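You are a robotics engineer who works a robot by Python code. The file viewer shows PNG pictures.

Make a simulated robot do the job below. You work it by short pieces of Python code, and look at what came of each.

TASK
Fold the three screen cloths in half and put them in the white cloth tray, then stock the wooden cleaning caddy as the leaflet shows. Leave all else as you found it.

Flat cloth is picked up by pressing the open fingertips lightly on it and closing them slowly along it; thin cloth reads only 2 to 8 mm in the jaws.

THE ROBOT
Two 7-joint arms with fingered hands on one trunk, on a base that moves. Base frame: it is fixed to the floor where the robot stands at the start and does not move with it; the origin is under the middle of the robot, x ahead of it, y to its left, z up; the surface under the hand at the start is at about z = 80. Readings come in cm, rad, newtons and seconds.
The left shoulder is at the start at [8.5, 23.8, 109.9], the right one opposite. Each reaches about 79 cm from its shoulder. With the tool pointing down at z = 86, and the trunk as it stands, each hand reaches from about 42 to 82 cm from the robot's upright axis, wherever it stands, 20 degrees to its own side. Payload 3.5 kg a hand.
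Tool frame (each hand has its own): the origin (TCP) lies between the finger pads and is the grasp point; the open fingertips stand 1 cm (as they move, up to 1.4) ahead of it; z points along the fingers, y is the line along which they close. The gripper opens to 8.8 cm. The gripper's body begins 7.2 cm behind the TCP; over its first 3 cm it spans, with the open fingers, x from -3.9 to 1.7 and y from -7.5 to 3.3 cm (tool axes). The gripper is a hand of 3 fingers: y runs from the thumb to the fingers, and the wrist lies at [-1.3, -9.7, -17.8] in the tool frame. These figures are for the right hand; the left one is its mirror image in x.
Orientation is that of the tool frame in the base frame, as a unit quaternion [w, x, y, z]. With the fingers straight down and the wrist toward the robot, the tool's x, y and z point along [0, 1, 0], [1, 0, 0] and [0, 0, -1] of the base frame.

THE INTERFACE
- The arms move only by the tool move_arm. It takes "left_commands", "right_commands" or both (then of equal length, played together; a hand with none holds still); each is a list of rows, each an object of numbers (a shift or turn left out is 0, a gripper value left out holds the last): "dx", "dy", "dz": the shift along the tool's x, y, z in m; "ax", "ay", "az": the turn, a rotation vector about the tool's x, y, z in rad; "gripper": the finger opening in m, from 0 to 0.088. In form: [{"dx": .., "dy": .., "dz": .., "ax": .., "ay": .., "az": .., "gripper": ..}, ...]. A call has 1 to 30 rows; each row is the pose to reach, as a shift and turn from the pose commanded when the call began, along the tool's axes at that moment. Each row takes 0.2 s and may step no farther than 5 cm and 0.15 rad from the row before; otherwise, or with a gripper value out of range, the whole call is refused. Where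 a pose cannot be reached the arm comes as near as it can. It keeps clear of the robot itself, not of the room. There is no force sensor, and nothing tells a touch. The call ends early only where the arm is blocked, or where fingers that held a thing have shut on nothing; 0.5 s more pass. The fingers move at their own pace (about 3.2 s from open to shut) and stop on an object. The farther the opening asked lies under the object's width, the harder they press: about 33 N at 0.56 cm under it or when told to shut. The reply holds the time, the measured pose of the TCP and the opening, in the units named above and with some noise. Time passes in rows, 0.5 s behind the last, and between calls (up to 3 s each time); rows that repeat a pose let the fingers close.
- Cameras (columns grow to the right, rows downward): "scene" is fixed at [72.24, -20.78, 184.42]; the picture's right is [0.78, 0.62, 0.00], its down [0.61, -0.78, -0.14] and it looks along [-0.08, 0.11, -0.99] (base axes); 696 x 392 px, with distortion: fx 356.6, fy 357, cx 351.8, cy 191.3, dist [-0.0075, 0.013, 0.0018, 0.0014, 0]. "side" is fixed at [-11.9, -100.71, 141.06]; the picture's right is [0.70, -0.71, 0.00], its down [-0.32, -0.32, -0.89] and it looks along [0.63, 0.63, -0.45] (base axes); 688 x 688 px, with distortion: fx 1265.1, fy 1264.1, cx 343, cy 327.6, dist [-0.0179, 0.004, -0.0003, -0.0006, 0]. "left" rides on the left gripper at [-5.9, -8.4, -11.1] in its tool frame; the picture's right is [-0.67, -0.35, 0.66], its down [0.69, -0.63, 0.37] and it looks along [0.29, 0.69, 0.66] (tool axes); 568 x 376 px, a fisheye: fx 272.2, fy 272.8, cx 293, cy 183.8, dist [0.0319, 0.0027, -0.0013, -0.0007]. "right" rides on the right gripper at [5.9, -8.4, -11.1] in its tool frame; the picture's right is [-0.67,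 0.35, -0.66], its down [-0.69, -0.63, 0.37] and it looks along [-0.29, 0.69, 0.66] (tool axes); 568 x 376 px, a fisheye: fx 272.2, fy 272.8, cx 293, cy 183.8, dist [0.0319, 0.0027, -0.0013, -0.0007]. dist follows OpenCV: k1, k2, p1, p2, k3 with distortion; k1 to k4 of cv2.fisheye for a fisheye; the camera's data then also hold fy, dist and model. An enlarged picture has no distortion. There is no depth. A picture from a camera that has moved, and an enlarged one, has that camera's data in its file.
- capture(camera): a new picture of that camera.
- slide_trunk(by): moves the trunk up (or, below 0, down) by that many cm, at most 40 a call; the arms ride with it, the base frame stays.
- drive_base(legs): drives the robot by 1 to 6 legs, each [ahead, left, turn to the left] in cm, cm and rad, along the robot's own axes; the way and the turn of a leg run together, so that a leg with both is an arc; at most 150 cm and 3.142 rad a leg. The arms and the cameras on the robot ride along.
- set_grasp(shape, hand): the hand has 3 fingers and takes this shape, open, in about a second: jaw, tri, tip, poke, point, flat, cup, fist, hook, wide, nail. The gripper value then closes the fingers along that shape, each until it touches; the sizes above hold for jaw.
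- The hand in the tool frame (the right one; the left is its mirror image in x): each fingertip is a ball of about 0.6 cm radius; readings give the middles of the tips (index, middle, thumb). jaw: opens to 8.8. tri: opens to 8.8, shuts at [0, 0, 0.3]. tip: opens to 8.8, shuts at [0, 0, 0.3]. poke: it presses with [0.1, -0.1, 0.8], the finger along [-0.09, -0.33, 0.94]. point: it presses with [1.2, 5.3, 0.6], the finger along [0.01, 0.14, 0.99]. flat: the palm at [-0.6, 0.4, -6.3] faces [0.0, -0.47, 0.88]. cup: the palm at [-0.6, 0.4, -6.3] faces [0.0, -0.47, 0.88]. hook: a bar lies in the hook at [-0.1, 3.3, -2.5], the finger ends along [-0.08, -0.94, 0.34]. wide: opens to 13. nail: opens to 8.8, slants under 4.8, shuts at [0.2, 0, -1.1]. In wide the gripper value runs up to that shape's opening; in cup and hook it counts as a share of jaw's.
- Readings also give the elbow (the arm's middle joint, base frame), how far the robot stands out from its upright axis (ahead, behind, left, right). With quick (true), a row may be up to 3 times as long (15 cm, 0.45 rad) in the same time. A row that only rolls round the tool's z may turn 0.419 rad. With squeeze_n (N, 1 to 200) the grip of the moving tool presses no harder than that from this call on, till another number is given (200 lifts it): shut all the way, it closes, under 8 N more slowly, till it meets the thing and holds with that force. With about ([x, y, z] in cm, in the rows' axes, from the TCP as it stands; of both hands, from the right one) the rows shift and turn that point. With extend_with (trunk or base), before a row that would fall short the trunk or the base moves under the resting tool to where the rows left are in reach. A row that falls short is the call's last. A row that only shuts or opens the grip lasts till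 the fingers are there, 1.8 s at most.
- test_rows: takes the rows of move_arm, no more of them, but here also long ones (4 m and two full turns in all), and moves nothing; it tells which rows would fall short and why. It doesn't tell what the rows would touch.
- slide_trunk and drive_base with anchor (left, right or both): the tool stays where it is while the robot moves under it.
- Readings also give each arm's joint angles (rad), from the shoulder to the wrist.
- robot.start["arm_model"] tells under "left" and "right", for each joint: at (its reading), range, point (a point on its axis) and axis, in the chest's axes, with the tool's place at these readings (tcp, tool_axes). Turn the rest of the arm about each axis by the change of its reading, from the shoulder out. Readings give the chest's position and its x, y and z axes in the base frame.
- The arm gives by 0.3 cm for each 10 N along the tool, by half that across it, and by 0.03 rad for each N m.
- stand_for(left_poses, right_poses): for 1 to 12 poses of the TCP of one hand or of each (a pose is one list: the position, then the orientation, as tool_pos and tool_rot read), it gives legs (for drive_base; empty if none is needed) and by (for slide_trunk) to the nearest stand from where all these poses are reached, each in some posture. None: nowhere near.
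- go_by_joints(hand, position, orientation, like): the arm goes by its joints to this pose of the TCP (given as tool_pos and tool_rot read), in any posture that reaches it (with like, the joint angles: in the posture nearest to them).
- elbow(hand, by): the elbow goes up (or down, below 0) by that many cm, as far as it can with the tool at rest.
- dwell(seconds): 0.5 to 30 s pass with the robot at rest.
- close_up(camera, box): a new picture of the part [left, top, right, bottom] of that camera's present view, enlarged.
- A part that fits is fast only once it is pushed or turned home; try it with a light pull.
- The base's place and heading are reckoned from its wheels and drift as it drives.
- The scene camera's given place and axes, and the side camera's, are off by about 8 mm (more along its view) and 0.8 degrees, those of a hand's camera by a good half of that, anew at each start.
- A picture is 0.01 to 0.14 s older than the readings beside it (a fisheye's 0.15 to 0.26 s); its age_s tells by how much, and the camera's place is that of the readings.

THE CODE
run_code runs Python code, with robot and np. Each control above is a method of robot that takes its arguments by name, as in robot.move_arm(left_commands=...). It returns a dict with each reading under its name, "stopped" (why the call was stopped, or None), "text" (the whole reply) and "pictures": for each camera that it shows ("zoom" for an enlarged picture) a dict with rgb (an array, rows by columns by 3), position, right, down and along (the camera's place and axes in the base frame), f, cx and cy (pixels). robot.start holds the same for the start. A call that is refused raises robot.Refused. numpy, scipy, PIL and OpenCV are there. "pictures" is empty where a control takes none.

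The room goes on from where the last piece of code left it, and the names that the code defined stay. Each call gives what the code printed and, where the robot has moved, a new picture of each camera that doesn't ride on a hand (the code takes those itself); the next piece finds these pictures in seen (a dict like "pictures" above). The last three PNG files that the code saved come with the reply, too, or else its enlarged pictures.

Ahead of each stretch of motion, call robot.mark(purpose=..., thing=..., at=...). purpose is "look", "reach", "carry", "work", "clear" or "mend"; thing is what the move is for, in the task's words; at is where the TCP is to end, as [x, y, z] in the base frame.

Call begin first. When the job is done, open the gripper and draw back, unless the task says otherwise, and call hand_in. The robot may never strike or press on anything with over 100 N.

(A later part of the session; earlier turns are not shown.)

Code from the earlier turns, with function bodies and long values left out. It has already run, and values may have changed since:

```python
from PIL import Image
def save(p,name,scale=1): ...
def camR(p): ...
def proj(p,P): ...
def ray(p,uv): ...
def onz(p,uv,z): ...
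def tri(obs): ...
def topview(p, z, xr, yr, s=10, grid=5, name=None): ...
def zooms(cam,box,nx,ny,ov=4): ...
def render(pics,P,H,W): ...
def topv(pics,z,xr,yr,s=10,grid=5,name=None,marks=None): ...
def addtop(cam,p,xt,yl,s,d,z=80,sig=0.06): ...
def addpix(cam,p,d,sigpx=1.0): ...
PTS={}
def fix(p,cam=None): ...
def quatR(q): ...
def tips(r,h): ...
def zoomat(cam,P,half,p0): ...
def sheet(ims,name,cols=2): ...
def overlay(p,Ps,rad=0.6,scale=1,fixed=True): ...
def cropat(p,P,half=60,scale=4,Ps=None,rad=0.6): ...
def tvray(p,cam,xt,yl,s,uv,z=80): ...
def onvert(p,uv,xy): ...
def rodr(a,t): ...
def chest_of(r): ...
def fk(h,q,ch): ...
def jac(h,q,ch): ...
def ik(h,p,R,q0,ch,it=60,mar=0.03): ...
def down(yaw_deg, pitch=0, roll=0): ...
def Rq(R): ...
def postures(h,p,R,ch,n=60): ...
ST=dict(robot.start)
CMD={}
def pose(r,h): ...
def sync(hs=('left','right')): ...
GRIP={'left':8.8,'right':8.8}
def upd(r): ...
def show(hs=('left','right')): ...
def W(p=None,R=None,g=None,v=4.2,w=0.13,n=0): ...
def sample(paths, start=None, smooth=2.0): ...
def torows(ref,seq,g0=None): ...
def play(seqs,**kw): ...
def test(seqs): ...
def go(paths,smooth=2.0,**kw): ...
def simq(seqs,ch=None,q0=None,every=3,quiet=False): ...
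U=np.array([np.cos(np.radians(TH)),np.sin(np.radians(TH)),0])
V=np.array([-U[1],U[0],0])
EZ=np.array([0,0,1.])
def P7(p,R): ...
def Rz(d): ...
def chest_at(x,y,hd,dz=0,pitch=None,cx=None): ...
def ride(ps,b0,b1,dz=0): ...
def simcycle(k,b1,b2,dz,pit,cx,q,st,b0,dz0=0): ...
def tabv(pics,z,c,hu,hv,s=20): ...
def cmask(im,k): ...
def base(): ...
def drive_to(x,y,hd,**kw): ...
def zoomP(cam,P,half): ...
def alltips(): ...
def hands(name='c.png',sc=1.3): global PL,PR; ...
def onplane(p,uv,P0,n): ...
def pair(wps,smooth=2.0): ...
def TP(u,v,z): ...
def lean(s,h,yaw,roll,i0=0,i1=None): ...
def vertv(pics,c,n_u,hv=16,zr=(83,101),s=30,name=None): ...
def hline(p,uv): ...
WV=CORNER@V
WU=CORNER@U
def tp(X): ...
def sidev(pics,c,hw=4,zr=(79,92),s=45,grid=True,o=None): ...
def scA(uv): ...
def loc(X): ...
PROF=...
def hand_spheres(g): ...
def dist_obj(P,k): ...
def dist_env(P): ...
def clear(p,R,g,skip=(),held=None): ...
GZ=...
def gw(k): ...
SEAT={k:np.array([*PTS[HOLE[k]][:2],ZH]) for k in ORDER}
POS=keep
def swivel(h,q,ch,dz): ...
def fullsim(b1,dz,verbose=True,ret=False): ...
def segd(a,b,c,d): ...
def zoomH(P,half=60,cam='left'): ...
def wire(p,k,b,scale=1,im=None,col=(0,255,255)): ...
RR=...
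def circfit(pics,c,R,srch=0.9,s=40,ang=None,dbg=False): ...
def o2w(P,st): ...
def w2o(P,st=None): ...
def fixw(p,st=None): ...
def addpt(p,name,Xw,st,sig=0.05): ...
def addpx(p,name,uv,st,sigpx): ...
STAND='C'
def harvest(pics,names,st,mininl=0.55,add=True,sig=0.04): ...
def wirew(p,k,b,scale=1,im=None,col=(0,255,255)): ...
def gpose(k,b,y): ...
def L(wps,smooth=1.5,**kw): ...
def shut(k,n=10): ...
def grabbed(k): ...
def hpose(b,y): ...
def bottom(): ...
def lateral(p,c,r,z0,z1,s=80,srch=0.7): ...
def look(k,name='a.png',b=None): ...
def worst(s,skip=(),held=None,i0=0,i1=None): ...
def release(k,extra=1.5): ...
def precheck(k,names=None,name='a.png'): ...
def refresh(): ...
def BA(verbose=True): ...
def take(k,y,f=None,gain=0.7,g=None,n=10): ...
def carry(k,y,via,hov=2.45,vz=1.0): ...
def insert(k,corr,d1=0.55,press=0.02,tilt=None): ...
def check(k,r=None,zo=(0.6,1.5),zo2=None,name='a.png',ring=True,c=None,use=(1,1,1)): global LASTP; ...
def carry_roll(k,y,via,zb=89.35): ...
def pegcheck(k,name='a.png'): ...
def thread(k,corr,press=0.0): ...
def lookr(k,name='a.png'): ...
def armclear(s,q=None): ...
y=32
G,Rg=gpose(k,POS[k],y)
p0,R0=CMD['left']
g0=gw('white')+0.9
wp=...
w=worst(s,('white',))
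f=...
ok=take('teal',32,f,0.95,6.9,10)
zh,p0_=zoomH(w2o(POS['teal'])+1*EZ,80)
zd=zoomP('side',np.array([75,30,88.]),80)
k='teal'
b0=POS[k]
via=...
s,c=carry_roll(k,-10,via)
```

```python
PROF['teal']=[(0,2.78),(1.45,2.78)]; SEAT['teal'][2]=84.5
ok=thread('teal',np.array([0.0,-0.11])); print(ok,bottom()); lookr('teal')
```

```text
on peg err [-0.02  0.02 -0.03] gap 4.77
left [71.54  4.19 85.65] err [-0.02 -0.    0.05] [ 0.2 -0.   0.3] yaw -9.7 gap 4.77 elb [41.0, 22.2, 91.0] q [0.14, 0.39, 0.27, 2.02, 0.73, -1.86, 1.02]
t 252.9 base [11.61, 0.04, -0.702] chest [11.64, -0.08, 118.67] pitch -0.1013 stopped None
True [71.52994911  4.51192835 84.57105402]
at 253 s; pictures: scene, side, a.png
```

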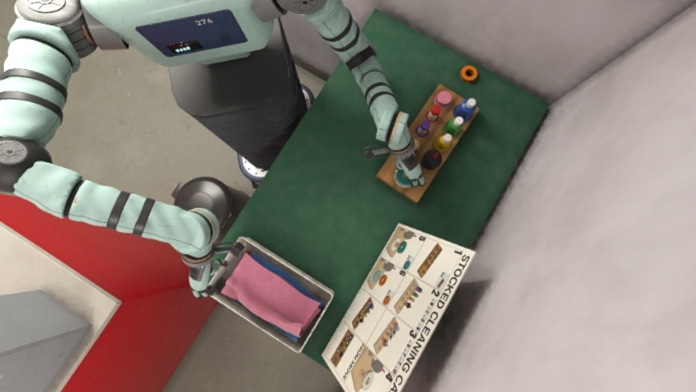

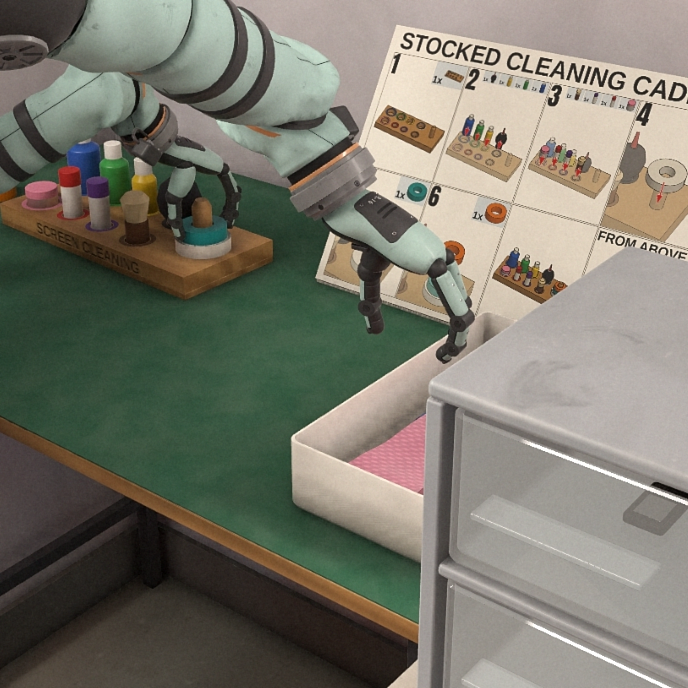

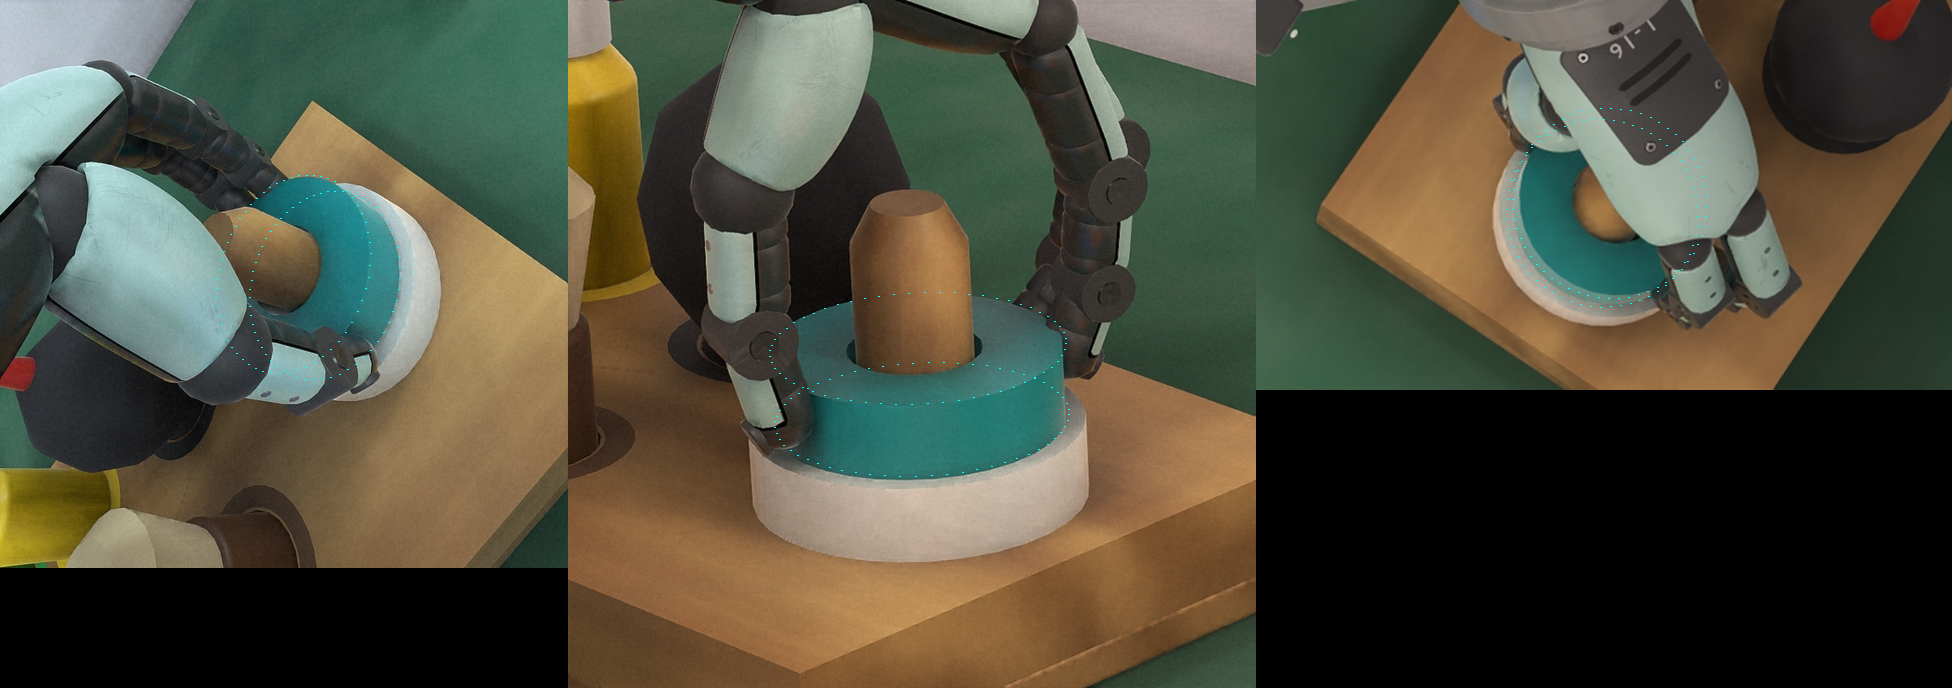

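```python
POS['teal']=SEAT['teal'].copy(); k='orange'; GZ[k]=0.85
zs=zoomP('scene',PTS[k],22); zd=zoomP('side',PTS[k],57)
for p in (zs,zd):
    for R_ in (2.38,1.28):
        f_=circfit([fixw(p)],PTS[k],R_,0.5); print(p['cam'],R_,None if f_ is None else ((f_['C']-PTS[k]).round(2),round(f_['R'],3),round(f_['inl'],2)))
PROF[k]=[(0,2.38),(1.45,2.38)]; RR[k]=2.38
p0,R0=CMD['left']
for y in (0,10,20,30,35,40,50,60):
    G,Rg=gpose(k,POS[k],y)
    s=sample({'left':[W(p0+8*EZ),W(G+12*EZ,Rg),W(G)]})
    print('pick',y,G.round(1),clear(o2w(G,STAND),Rg,gw(k)+1.4,(k,)),armclear(s))
print(WV,V,WU,U,'roll to wall',WV-POS[k]@V)
y=35; G,Rg=gpose(k,POS[k],y); g0=gw('teal')+0.9
wp=[W(p0+2.0*EZ,R0,g=g0,v=2.5),W(p0+6.4*EZ,down(-9),g=g0,v=3.8),W([68.5,12,94.3],down(0),g=g0),W([67.8,32,93.8],down(25),g=gw(k)+1.4),W(G+8*EZ+np.array([0,-1,0]),Rg,v=4.0),W(G+4.6*EZ,Rg,v=2.2)]
s=sample({'left':wp},start={'left':(p0,R0,g0)},smooth=1.8); print(len(s['left']),worst(s,('teal','white')),armclear(s)); simq(s,every=2); print(test(s)[:200])
sheet([wirew(zs,k,POS[k]),wirew(zd,k,POS[k])],'a.png')
```

```text
scene 2.38 (array([ 0.01, -0.01,  0.  ]), np.float64(2.4), np.float64(0.97))
scene 1.28 (array([ 0.01, -0.01,  0.  ]), np.float64(1.281), np.float64(1.0))
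side 2.38 (array([ 0.45, -0.03,  0.  ]), np.float64(2.38), np.float64(0.13))
side 1.28 None
pick 0 [68.  42.7 81.4] [(-0.3, 'wrist', 'wallL'), (1.8, 'ring', 'wallL')] [(1.0, 'wallL', 12, np.float64(1.0)), (1.0, 'wallL', 13, np.float64(1.0))]
pick 10 [68.  42.7 81.4] [(1.4, 'wrist', 'wallL'), (2.7, 'ring', 'wallL')] [(2.7, 'wallL', 12, np.float64(1.0)), (2.7, 'wallL', 13, np.float64(1.0))]
pick 20 [68.  42.7 81.4] [(3.1, 'wrist', 'wallL'), (3.7, 'ring', 'wallL')] [(4.4, 'wallL', 12, np.float64(1.0)), (4.4, 'wallL', 13, np.float64(1.0))]
pick 30 [68.1 42.7 81.4] [(4.3, 'pip', 'wallL'), (4.6, 'ring', 'wallL')] [(6.0, 'wallL', 13, np.float64(1.0)), (6.0, 'wallL', 14, np.float64(1.0))]
pick 35 [68.1 42.7 81.4] [(4.0, 'pip', 'wallL'), (4.3, 'f', 'wallL')] [(6.9, 'wallL', 12, np.float64(1.0)), (6.9, 'wallL', 13, np.float64(1.0))]
pick 40 [68.1 42.7 81.4] [(3.7, 'pip', 'wallL'), (4.0, 'f', 'wallL')] [(7.6, 'wallL', 13, np.float64(1.0)), (7.6, 'wallL', 14, np.float64(1.0))]
pick 50 [68.1 42.7 81.4] [(3.2, 'pip', 'wallL'), (3.5, 'f', 'wallL')] [(9.1, 'wallL', 12, np.float64(1.0)), (9.1, 'wallL', 13, np.float64(0.3))]
pick 60 [68.1 42.7 81.4] [(2.5, 'cam', 'blue'), (2.8, 'pip', 'wallL')] [(9.4, 'blue', 16, np.float64(1.0)), (9.8, 'wallL', 15, np.float64(0.3))]
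42.675652474097795 [-0.11840397  0.99296551  0.        ] 100.11816043150796 [0.99296551 0.11840397 0.        ] roll to wall 8.01698749987014
15 [((2.1, 'tip', 'peg'), 0), ((2.2, 'tip', 'blower'), 4), ((2.2, 'tip', 'peg'), 1)] [(6.9, 'wallL', 14, np.float64(1.0)), (7.0, 'wallL', 13, np.float64(1.0))]
left 0 [72.  4. 86.] elb [41. 22. 91.] q [ 0.15  0.4   0.28  2.02  0.75 -1.89  1.02] mar 0.50 
left 2 [71.  5. 92.] elb [43. 20. 91.] q [ 0.23  0.38  0.38  2.13  0.89 -2.18  1.12] mar 0.39 
left 4 [69. 12. 94.] elb [41. 21. 91.] q [ 0.18  0.34  0.57  2.28  1.03 -2.41  1.22] mar 0.23 
left 6 [68. 20. 94.] elb [39. 24. 91.] q [ 0.08  0.37  0.77  2.29  1.08 -2.4   1.22] mar 0.22 
left 8 [68. 29. 94.] elb [38. 28. 92.] q [-0.01  0.41  0.95  2.23  1.07 -2.32  1.18] mar 0.29 
left 10 [68. 36. 92.] elb [36. 30. 92.] q [-0.11  0.43  1.06  2.08  0.97 -2.11  1.08] mar 0.43 
left 12 [68. 42. 88.] elb [34. 32. 93.] q [-0.18  0.44  1.1   1.91  0.85 -1.86  0.97] mar 0.60 
left 14 [68. 43. 86.] elb [34. 32. 93.] q [-0.2   0.42  1.09  1.86  0.8  -1.75  0.92] mar 0.66 
every row is in reach
left fingertips at the last pose, as now bent (base frame): [[70.7, 44.1, 85.7], [70.0, 45.2, 85.7], [65.5, 40.8, 85.7]]
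at 253 s; pictures: scene, side, a.png
```

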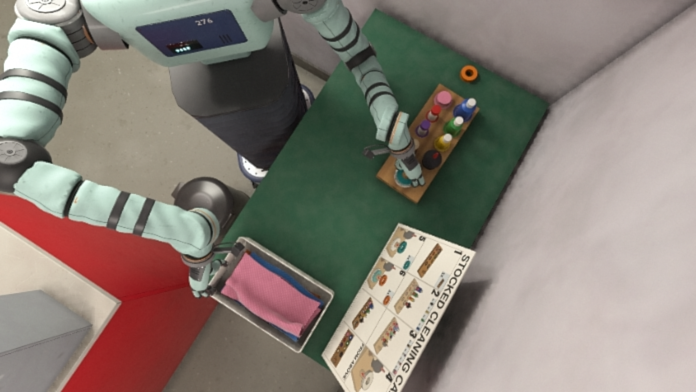

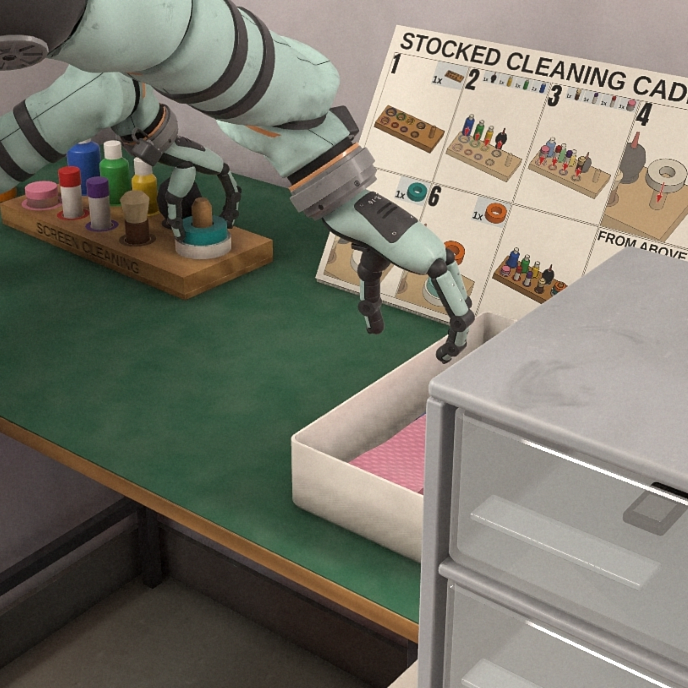

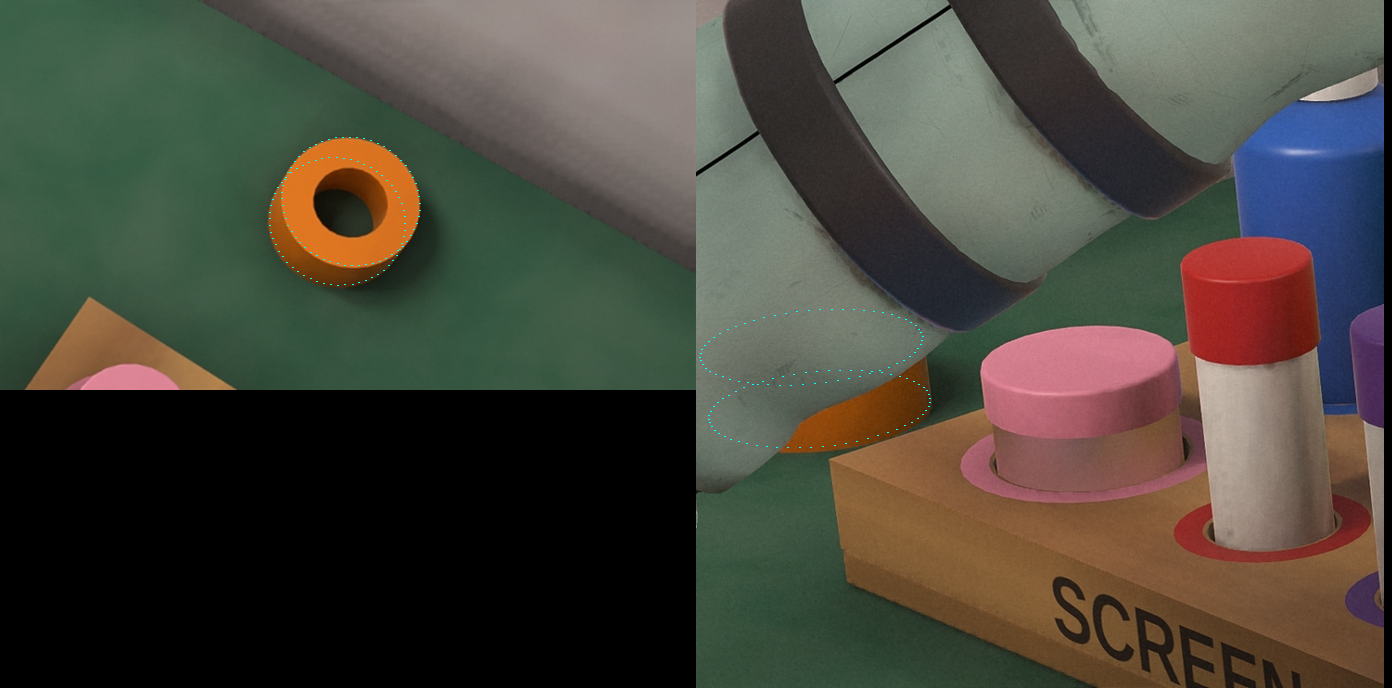

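```python
k='orange'; y=32; G,Rg=gpose(k,POS[k],y); p0,R0=CMD['left']; g0=gw('teal')+0.9
wp=[W(p0+2.0*EZ,R0,g=g0,v=2.5),W(p0+6.4*EZ,down(-9),g=g0,v=3.8),W([68.5,12,94.3],down(0),g=g0),W([67.8,32,93.8],down(26),g=gw(k)+1.4),W(G+8*EZ+np.array([0,-1,0]),Rg,v=4.0),W(G+4.6*EZ,Rg,v=2.2)]
s=sample({'left':wp},start={'left':(p0,R0,g0)},smooth=1.8); w=worst(s,('white','teal')); print(w)
if w[0][0][0]>1.5:
    robot.mark(purpose='clear',thing='teal roll',at=[float(x) for x in p0+6.4*EZ])
    release('teal',0.9)
    robot.mark(purpose='reach',thing='orange roll',at=[float(x) for x in G])
    L(wp,smooth=1.8); show(['left']); PTS[k][2]=81.7; zh,f=precheck(k)
    zd=zoomP('side',np.array([71.5,4.6,85.]),57); Image.fromarray(zd['rgb']).save('b.png')
    ft=circfit([fixw(zd)],np.r_[POS['peg'][:2],85.95],2.78,0.6); print('teal top',(ft['C']-PTS['peg'])[:2].round(2),ft['R'],ft['inl'])
```

```text
[((2.1, 'tip', 'peg'), 0), ((2.2, 'tip', 'blower'), 4), ((2.2, 'tip', 'peg'), 1)]
released, gap 6.4 None
left [67.99 42.64 85.97] err [-0.08 -0.03 -0.03] [ 0.1 -0.1  0. ] yaw 32.0 gap 6.18 elb [33.2, 31.9, 92.9] q [-0.21, 0.42, 1.1, 1.86, 0.84, -1.73, 0.85]
t 257.7 base [11.61, 0.04, -0.702] chest [11.62, 0.02, 118.66] pitch -0.1008 stopped None
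orange top seen at [-0.18 -0.14] R 2.37 inl 0.82
teal top [0.02 0.1 ] 2.7911394700155125 0.8166666666666667
at 258 s; pictures: scene, side, a.png, b.png
```

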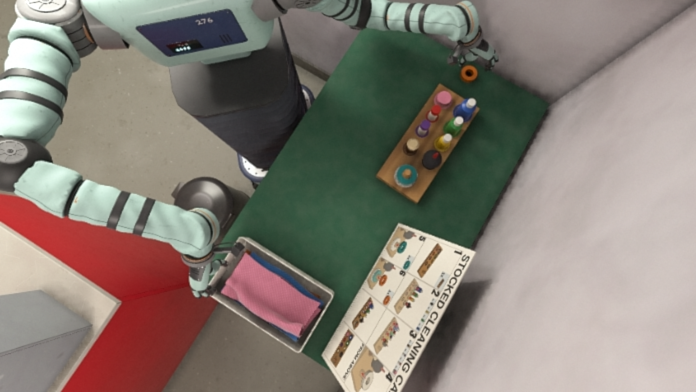

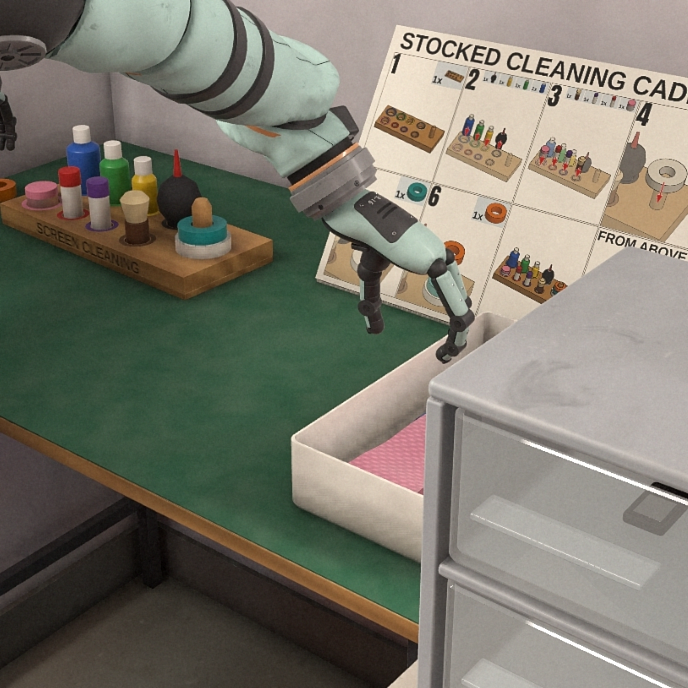

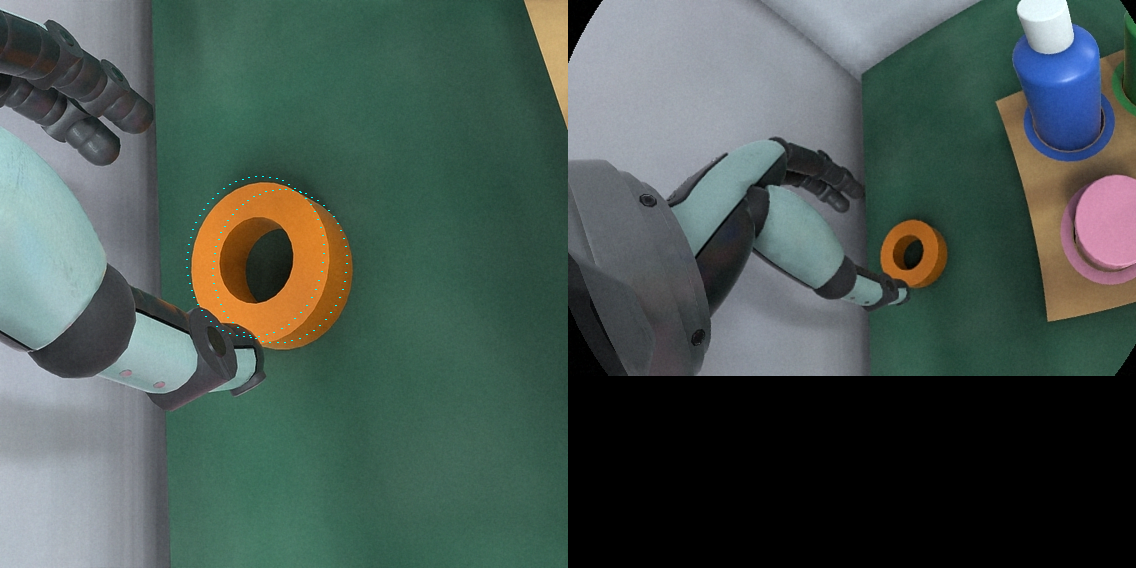

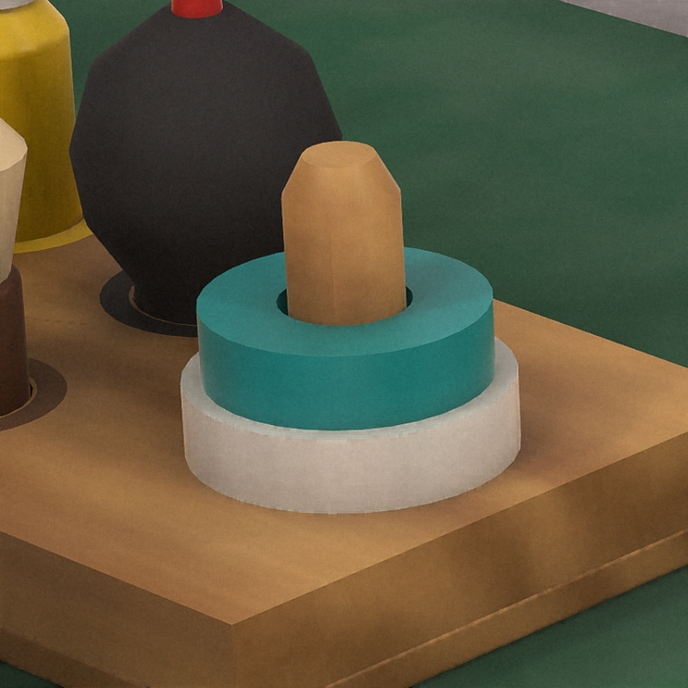

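```python
k='orange'; ok=take(k,32,f,0.95,6.15,10); print(ok); show(['left'])
zh,p0_=zoomH(w2o(POS[k])+1*EZ,80); wirew(zh,k,POS[k]).save('b.png')
b0=POS[k]; SEAT[k][2]=86.02
via=[((b0[0],b0[1],b0[2]+1.8),32,1.8),((b0[0]-0.2,b0[1]-2.5,89.0),31,4.0),((66.8,31,92.6),22,4.2),((67.6,12,92.4),-2,4.2),((70.6,6.0,91.7),-9,3.5)]
s,c=carry_roll(k,-10,via); print(armclear(s)); simq(s); t=test(s); print(t[:60])
if ok and t.startswith('every') and c>1.4:
    play(s); show(['left']); pegcheck(k)
```

```text
gap 4.06 want 4.76 [[-0.61, 2.53, 0.34], [0.95, 2.5, 0.28], [-0.04, -2.97, 0.16]] None
off [0.09 0.   1.09]
True
left [67.93 42.59 81.36] err [-0.05  0.02 -0.04] [ 0.1 -0.1  0. ] yaw 32.0 gap 4.06 elb [32.0, 31.0, 92.2] q [-0.22, 0.36, 1.05, 1.78, 0.73, -1.54, 0.78]
t 260.7 base [11.61, 0.04, -0.702] chest [11.62, 0.02, 118.66] pitch -0.1008 stopped None
16 [((1.7, 'heldrim', 'peg'), 15), ((1.9, 'heldrim', 'peg'), 14), ((2.1, 'heldrim', 'peg'), 13)]
[(6.5, 'wallL', 0, np.float64(1.0)), (6.8, 'wallL', 1, np.float64(1.0))]
left 0 [68. 43. 82.] elb [32. 31. 92.] q [-0.21  0.37  1.05  1.78  0.73 -1.56  0.79] mar 0.73 
left 3 [68. 39. 90.] elb [35. 31. 92.] q [-0.15  0.42  1.1   2.01  0.92 -1.97  0.97] mar 0.50 
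left 6 [67. 28. 94.] elb [37. 27. 91.] q [-0.02  0.38  0.94  2.26  1.08 -2.32  1.15] mar 0.26 
left 9 [68. 16. 94.] elb [39. 23. 90.] q [ 0.1   0.33  0.66  2.32  1.05 -2.39  1.18] mar 0.19 
left 12 [71.  6. 93.] elb [43. 20. 91.] q [ 0.24  0.36  0.41  2.16  0.93 -2.24  1.11] mar 0.35 
left 15 [72.  4. 90.] elb [43. 20. 91.] q [ 0.23  0.38  0.35  2.08  0.85 -2.1   1.06] mar 0.43 
every row is in reach
left fingertips at the last pose, as n
left [71.59  4.32 90.42] err [-0.04 -0.02 -0.02] [-0.2  0.   0. ] yaw -10.0 gap 4.0 elb [42.9, 20.4, 91.3] q [0.22, 0.39, 0.35, 2.1, 0.87, -2.11, 1.08]
t 264.3 base [11.61, 0.04, -0.702] chest [11.68, -0.1, 118.6] pitch -0.1022 stopped None
left outer (array([-0.11, -0.03]), np.float64(2.36), np.float64(0.5)) inner (array([-0.1 , -0.01]), np.float64(1.27), np.float64(0.92))
side outer (array([-0.27, -0.24]), np.float64(2.33), np.float64(0.53)) inner (array([-0.29, -0.17]), np.float64(1.28), np.float64(0.83))
scene outer (array([-0.07, -0.28]), np.float64(2.37), np.float64(0.47)) inner (array([-0.05,  0.11]), np.float64(1.28), np.float64(0.53))
expected [-0.04 -0.02] bottom z 89.33
at 264 s; pictures: scene, side, b.png, a.png
```

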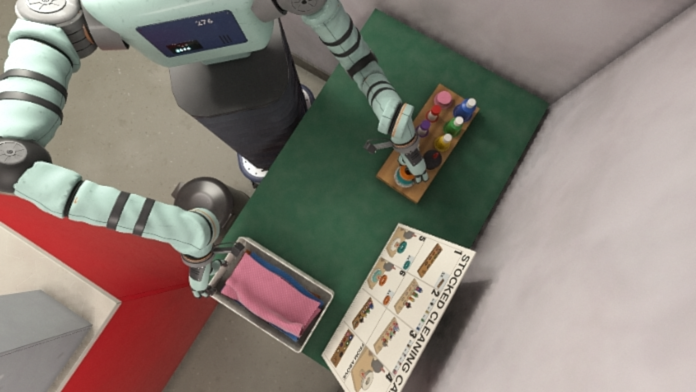

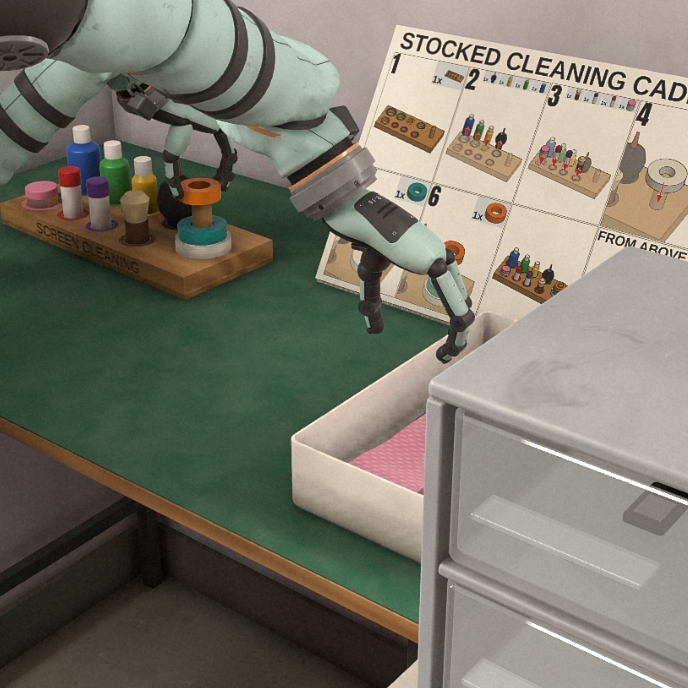

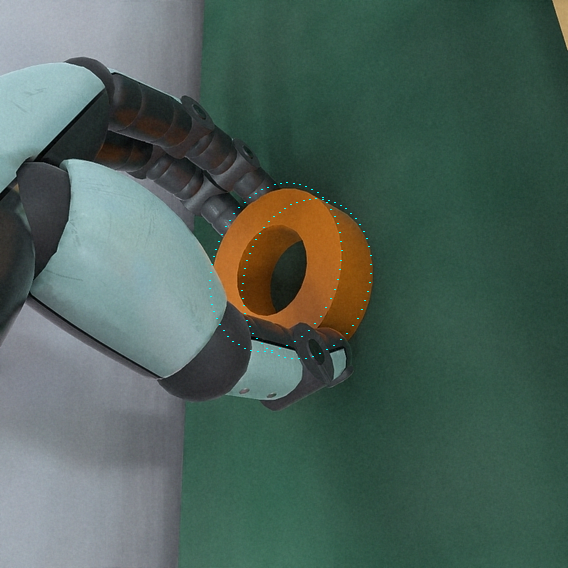

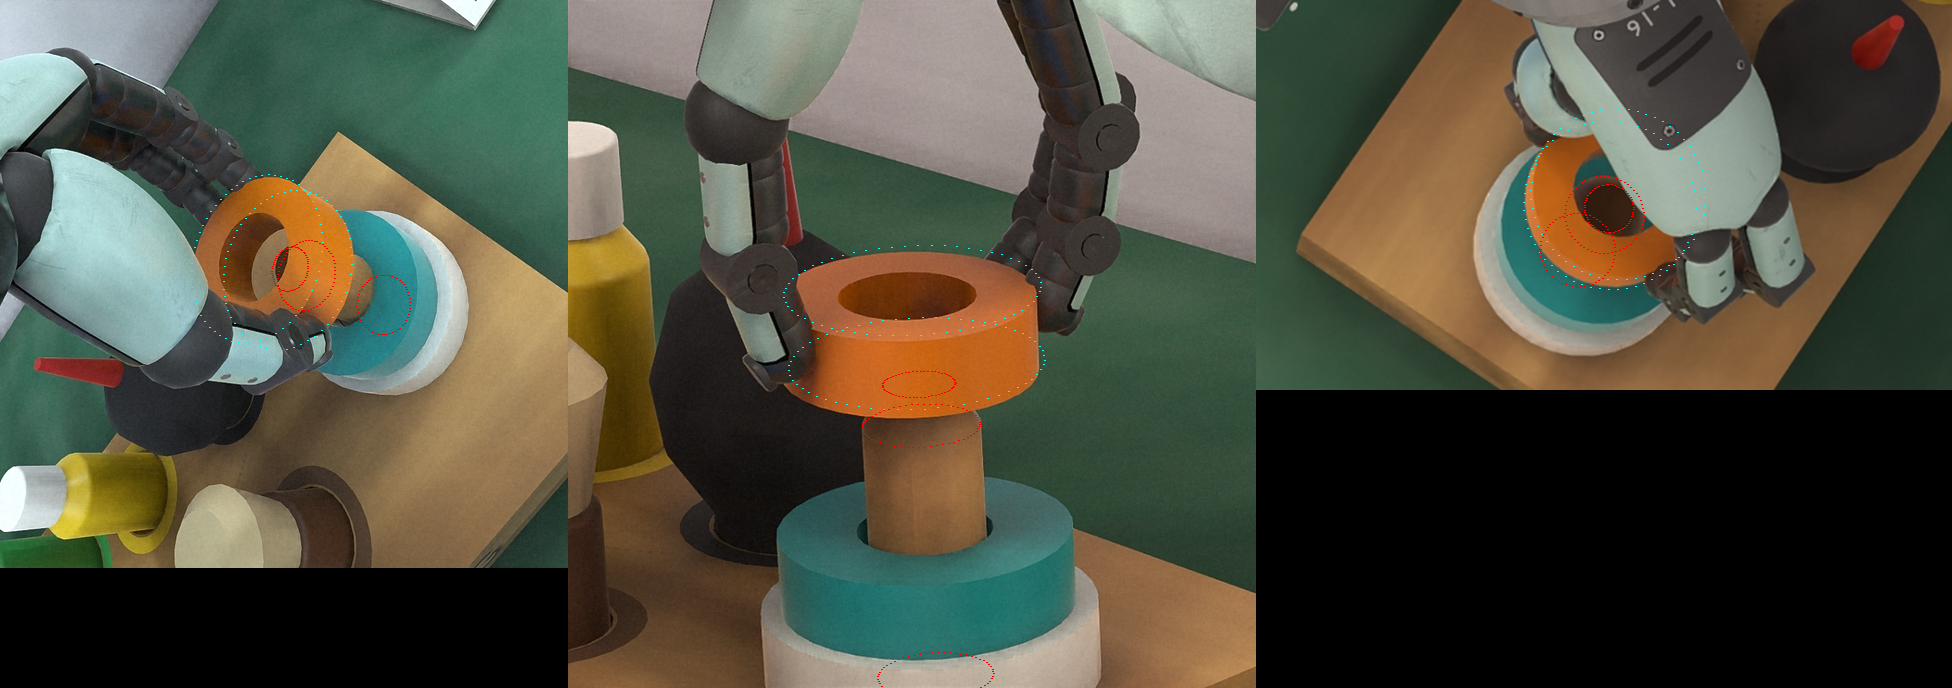

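```python
SEAT['orange'][2]=86.08
p,R=CMD['left']; p=p+np.array([0.12,0,0]); zb=bottom()[2]
L([W(p-0.15*EZ,R,n=1.2),W(p-(zb-87.5)*EZ,v=0.6),W(p-(zb-SEAT['orange'][2])*EZ,v=0.5)],smooth=0.6); show(['left']); print(bottom()); lookr('orange')
```

```text
left [71.73  4.31 87.18] err [-0.02 -0.03 -0.01] [-0.2  0.   0.1] yaw -9.9 gap 4.06 elb [41.6, 21.7, 91.0] q [0.16, 0.39, 0.3, 2.05, 0.78, -1.93, 1.02]
t 266.2 base [11.61, 0.04, -0.702] chest [11.68, -0.1, 118.6] pitch -0.1022 stopped None
[71.64774907  4.59356013 86.08963922]
at 266 s; pictures: scene, side, a.png
```

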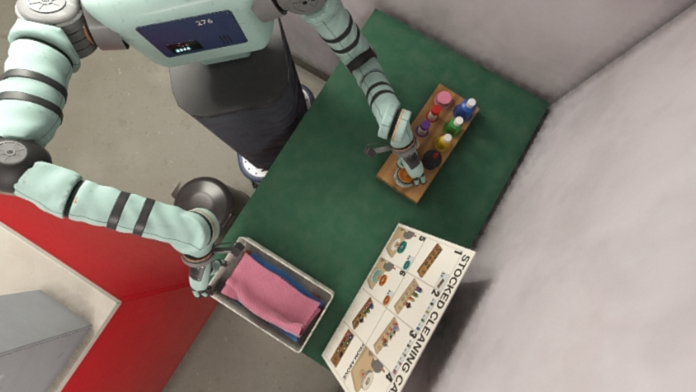

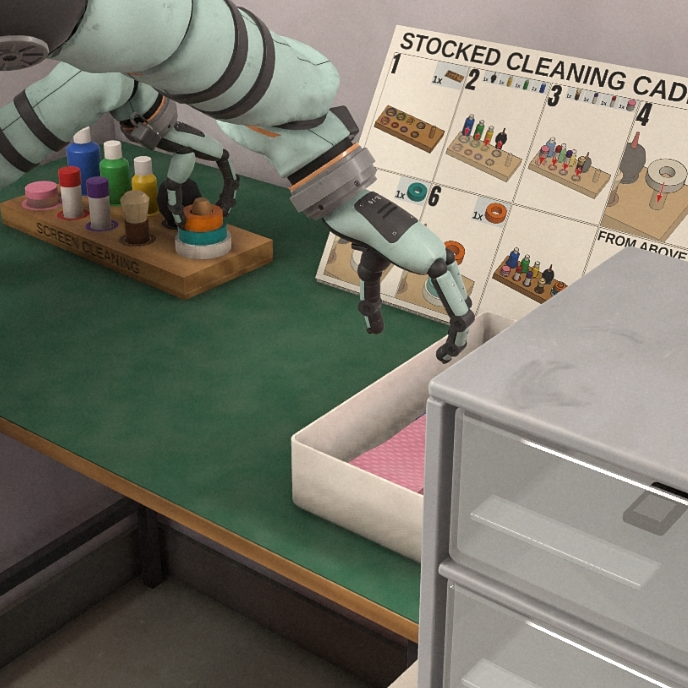

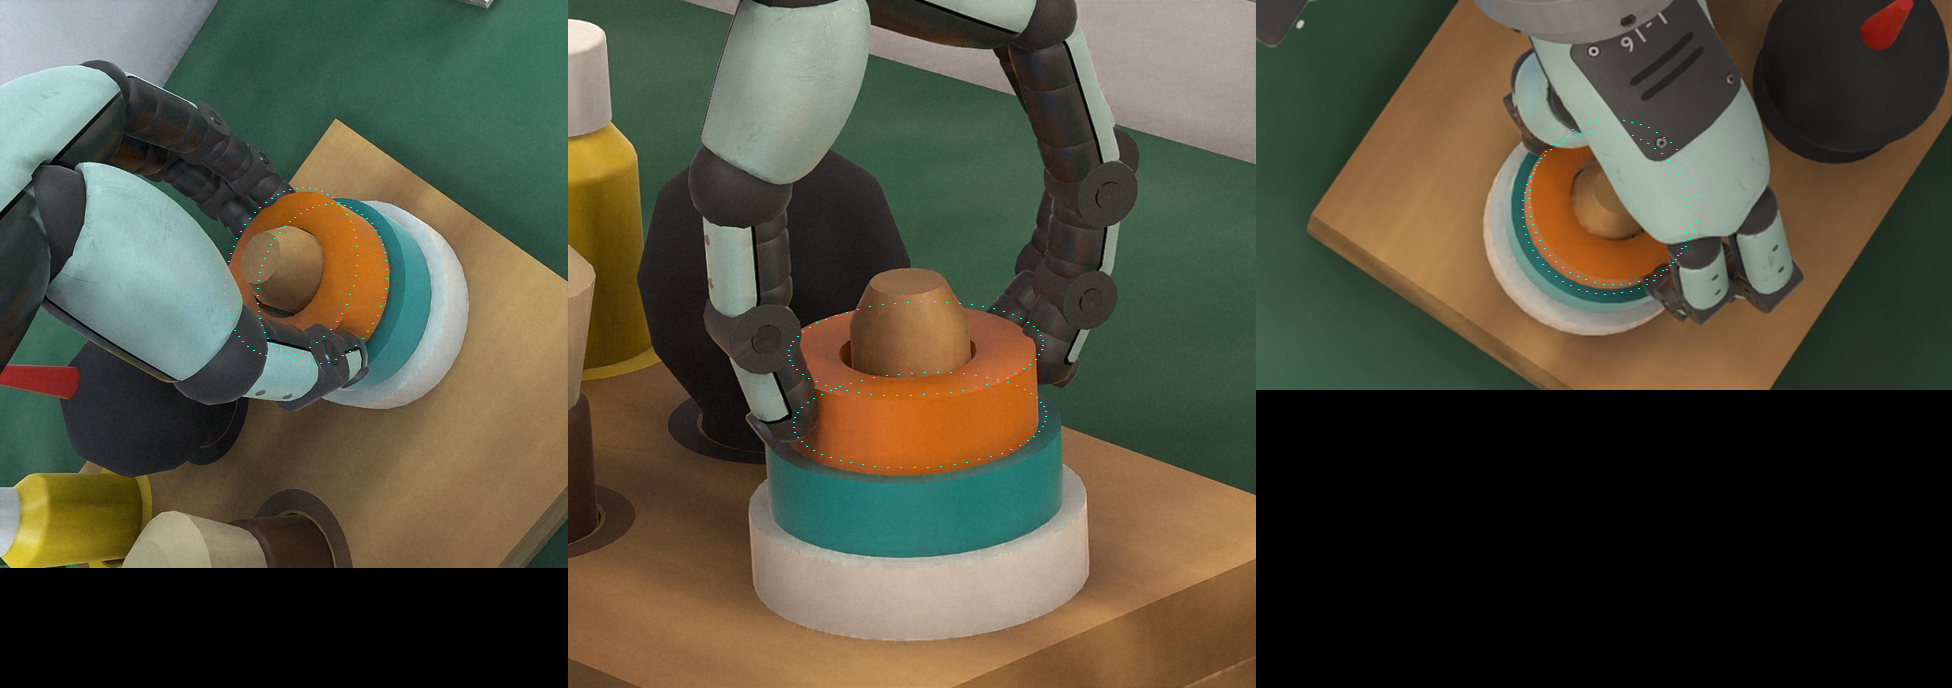

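```python
pr=robot.capture(camera='right')['pictures']['right']; pl=robot.capture(camera='left')['pictures']['left']
zs=robot.close_up(camera='scene',box=[190,225,350,365])['pictures']['zoom']; zd=robot.close_up(camera='side',box=[280,300,540,560])['pictures']['zoom']
sheet([Image.fromarray(pr['rgb']).resize((852,564),Image.LANCZOS),Image.fromarray(pl['rgb']).resize((852,564),Image.LANCZOS)],'a.png',2)
sheet([Image.fromarray(zs['rgb']).resize((zs['rgb'].shape[1]*2,zs['rgb'].shape[0]*2),Image.LANCZOS),Image.fromarray(zd['rgb'])],'b.png',2)
Image.fromarray(topv([fixw(zs)],84.5,[40,80],[-55,-22],24,grid=0)).save('c.png')
```

```text
Traceback (most recent call last):
  File "code117", line 5, in <module>
    Image.fromarray(topv([fixw(zs)],84.5,[40,80],[-55,-22],24,grid=0)).save('c.png')
                          ~~~~^^^^
  File "code60", line 27, in fixw
    q=fix(p); st=st or STAND
  File "code7", line 53, in fix
    cam=cam or p['cam']; c=CORR[cam]; R=camR(p); q=dict(p)
               ~^^^^^^^
KeyError: 'cam'
at 266 s; pictures: a.png
```

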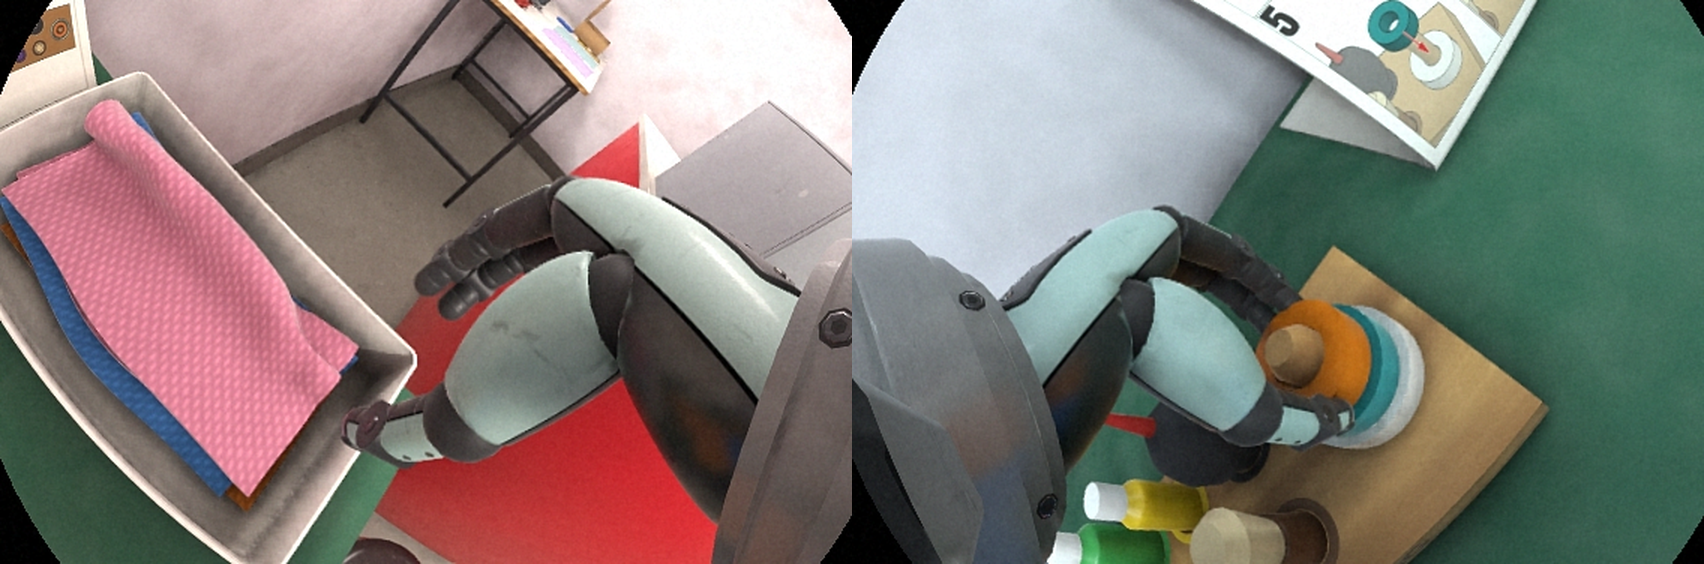

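```python
zs['cam']='scene'; zd['cam']='side'
zr=robot.close_up(camera='right',box=[0,30,290,376])['pictures']['zoom']; zr['cam']='right'
Image.fromarray(zs['rgb']).resize((zs['rgb'].shape[1]*2,zs['rgb'].shape[0]*2),Image.LANCZOS).save('a.png')
zd2=robot.close_up(camera='side',box=[400,280,540,420])['pictures']['zoom']
sheet([Image.fromarray(zd['rgb']),Image.fromarray(zd2['rgb']),Image.fromarray(zr['rgb'])],'b.png',3)
Image.fromarray(topv([fixw(zs)],84.5,[40,80],[-55,-22],24,grid=0)).save('c.png')
print({k:PTS[k].round(1) for k in PTS if k[1] in 'FN'})
```

```text
{'bFL': array([61.5, 18.6, 80.7]), 'bFR': array([63.6, -6.1, 80.7]), 'bNL': array([36.4, 16.8, 80.8]), 'bNR': array([38.5, -7.9, 80.7]), 'cFL': array([76.7, 34.7, 83. ]), 'cFR': array([78.8,  0.8, 83. ]), 'cNL': array([62.7, 33.9, 83. ]), 'cNR': array([64.8, -0.1, 83. ]), 'oFL': array([64.1, -7.5, 80.8]), 'oFR': array([ 67.3, -32.1,  80.7]), 'oNL': array([ 39.1, -10.4,  80.7]), 'oNR': array([ 42.3, -35. ,  80.7]), 'pFL': array([57.9, 45.6, 80.7]), 'pFR': array([60.8, 20.9, 80.7]), 'pNR': array([35.8, 18.2, 80.7])}
at 266 s; pictures: a.png, c.png
```

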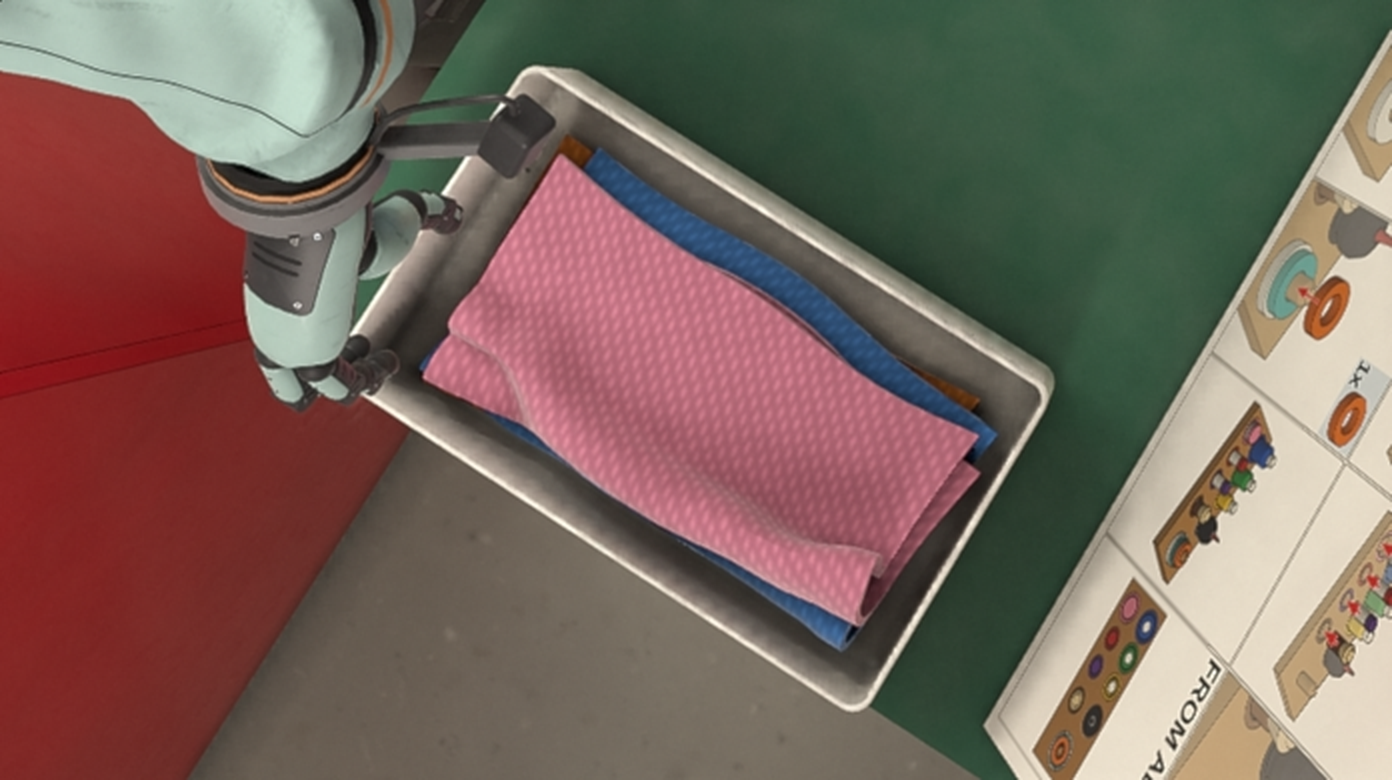

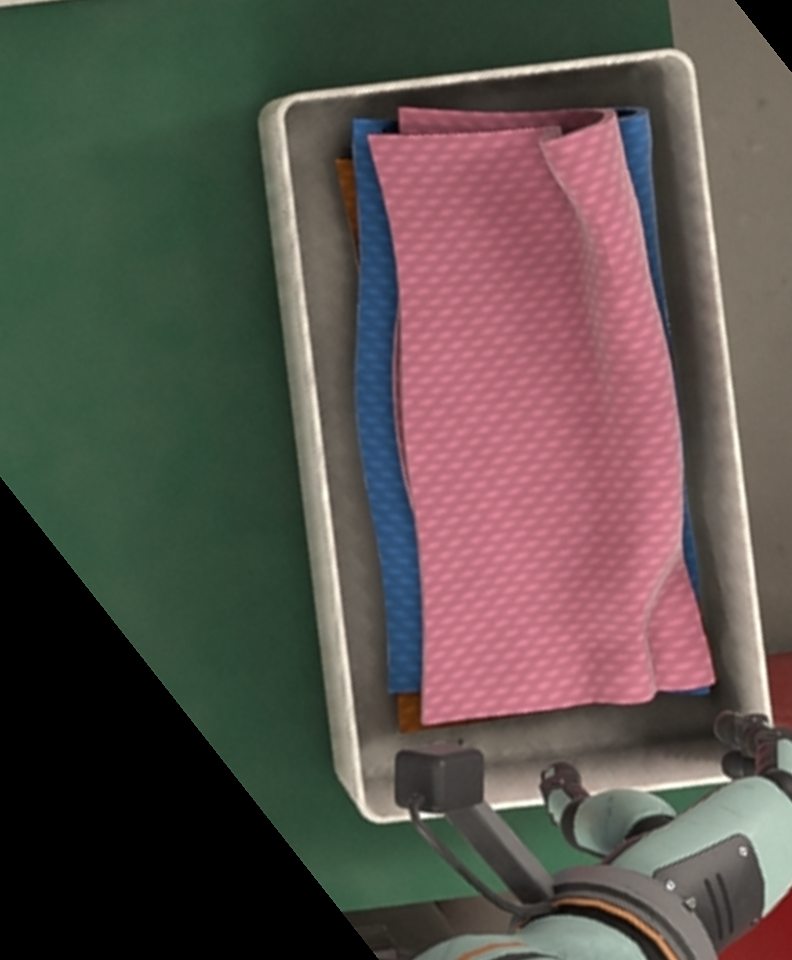

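```python
p0,R0=CMD['left']; g0=gw('orange')+1.0; pr0,Rr0=CMD['right']; gr=GRIP['right']
paths={'left':[W(p0+2.2*EZ,R0,g=g0,v=2.2),W(p0+7*EZ+np.array([-0.5,-0.5,0]),R0,g=g0+1,v=3.5),W([67.5,0.5,102.5],down(-20),g=8.0,v=3.5)],
       'right':[W(pr0+1*EZ,Rr0),W(pr0+3*EZ,Rr0,g=6.3),W(pr0+6*EZ,Rr0,g=8.0)]}
s=sample(paths,start={'left':(p0,R0,g0),'right':(pr0,Rr0,gr)},smooth=1.8); print(len(s['left']),worst(s,('white','teal','orange')),armclear(s)); simq(s); print(test(s)[:200])
```

```text
7 [((1.7, 'ttip', 'peg'), 0), ((2.4, 'ttip', 'peg'), 1), ((4.2, 'tip', 'peg'), 2)] [(11.1, 'red', 6, np.float64(0.0)), (11.2, 'purple', 6, np.float64(0.0))]
left 0 [72.  4. 88.] elb [42. 21. 91.] q [ 0.18  0.4   0.31  2.04  0.79 -1.96  1.03] mar 0.47 
left 3 [70.  3. 96.] elb [45. 16. 92.] q [ 0.38  0.33  0.41  2.18  1.07 -2.48  1.2 ] mar 0.33 
left 6 [ 68.   0. 102.] elb [52. 21. 97.] q [ 0.45  0.65  0.25  2.26  1.74 -2.83  1.8 ] mar 0.03 
right 0 [ 51. -46.  98.] elb [ 21. -43. 128.] q [ 1.9   0.61 -1.92  1.45 -2.27  1.39 -1.47] mar 0.59 
right 3 [ 51. -46. 101.] elb [ 20. -43. 130.] q [ 1.96  0.64 -1.9   1.46 -2.22  1.42 -1.53] mar 0.64 
right 6 [ 51. -46. 103.] elb [ 20. -43. 131.] q [ 2.    0.65 -1.89  1.47 -2.19  1.45 -1.57] mar 0.67 
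every row is in reach
left fingertips at the last pose, as now bent (base frame): [[69.7, -0.7, 102.2], [70.1, 0.5, 102.2], [64.8, 1.5, 102.3]]
right fingertips at the last pose, as now bent (base fra
at 266 s; pictures: scene, side
```

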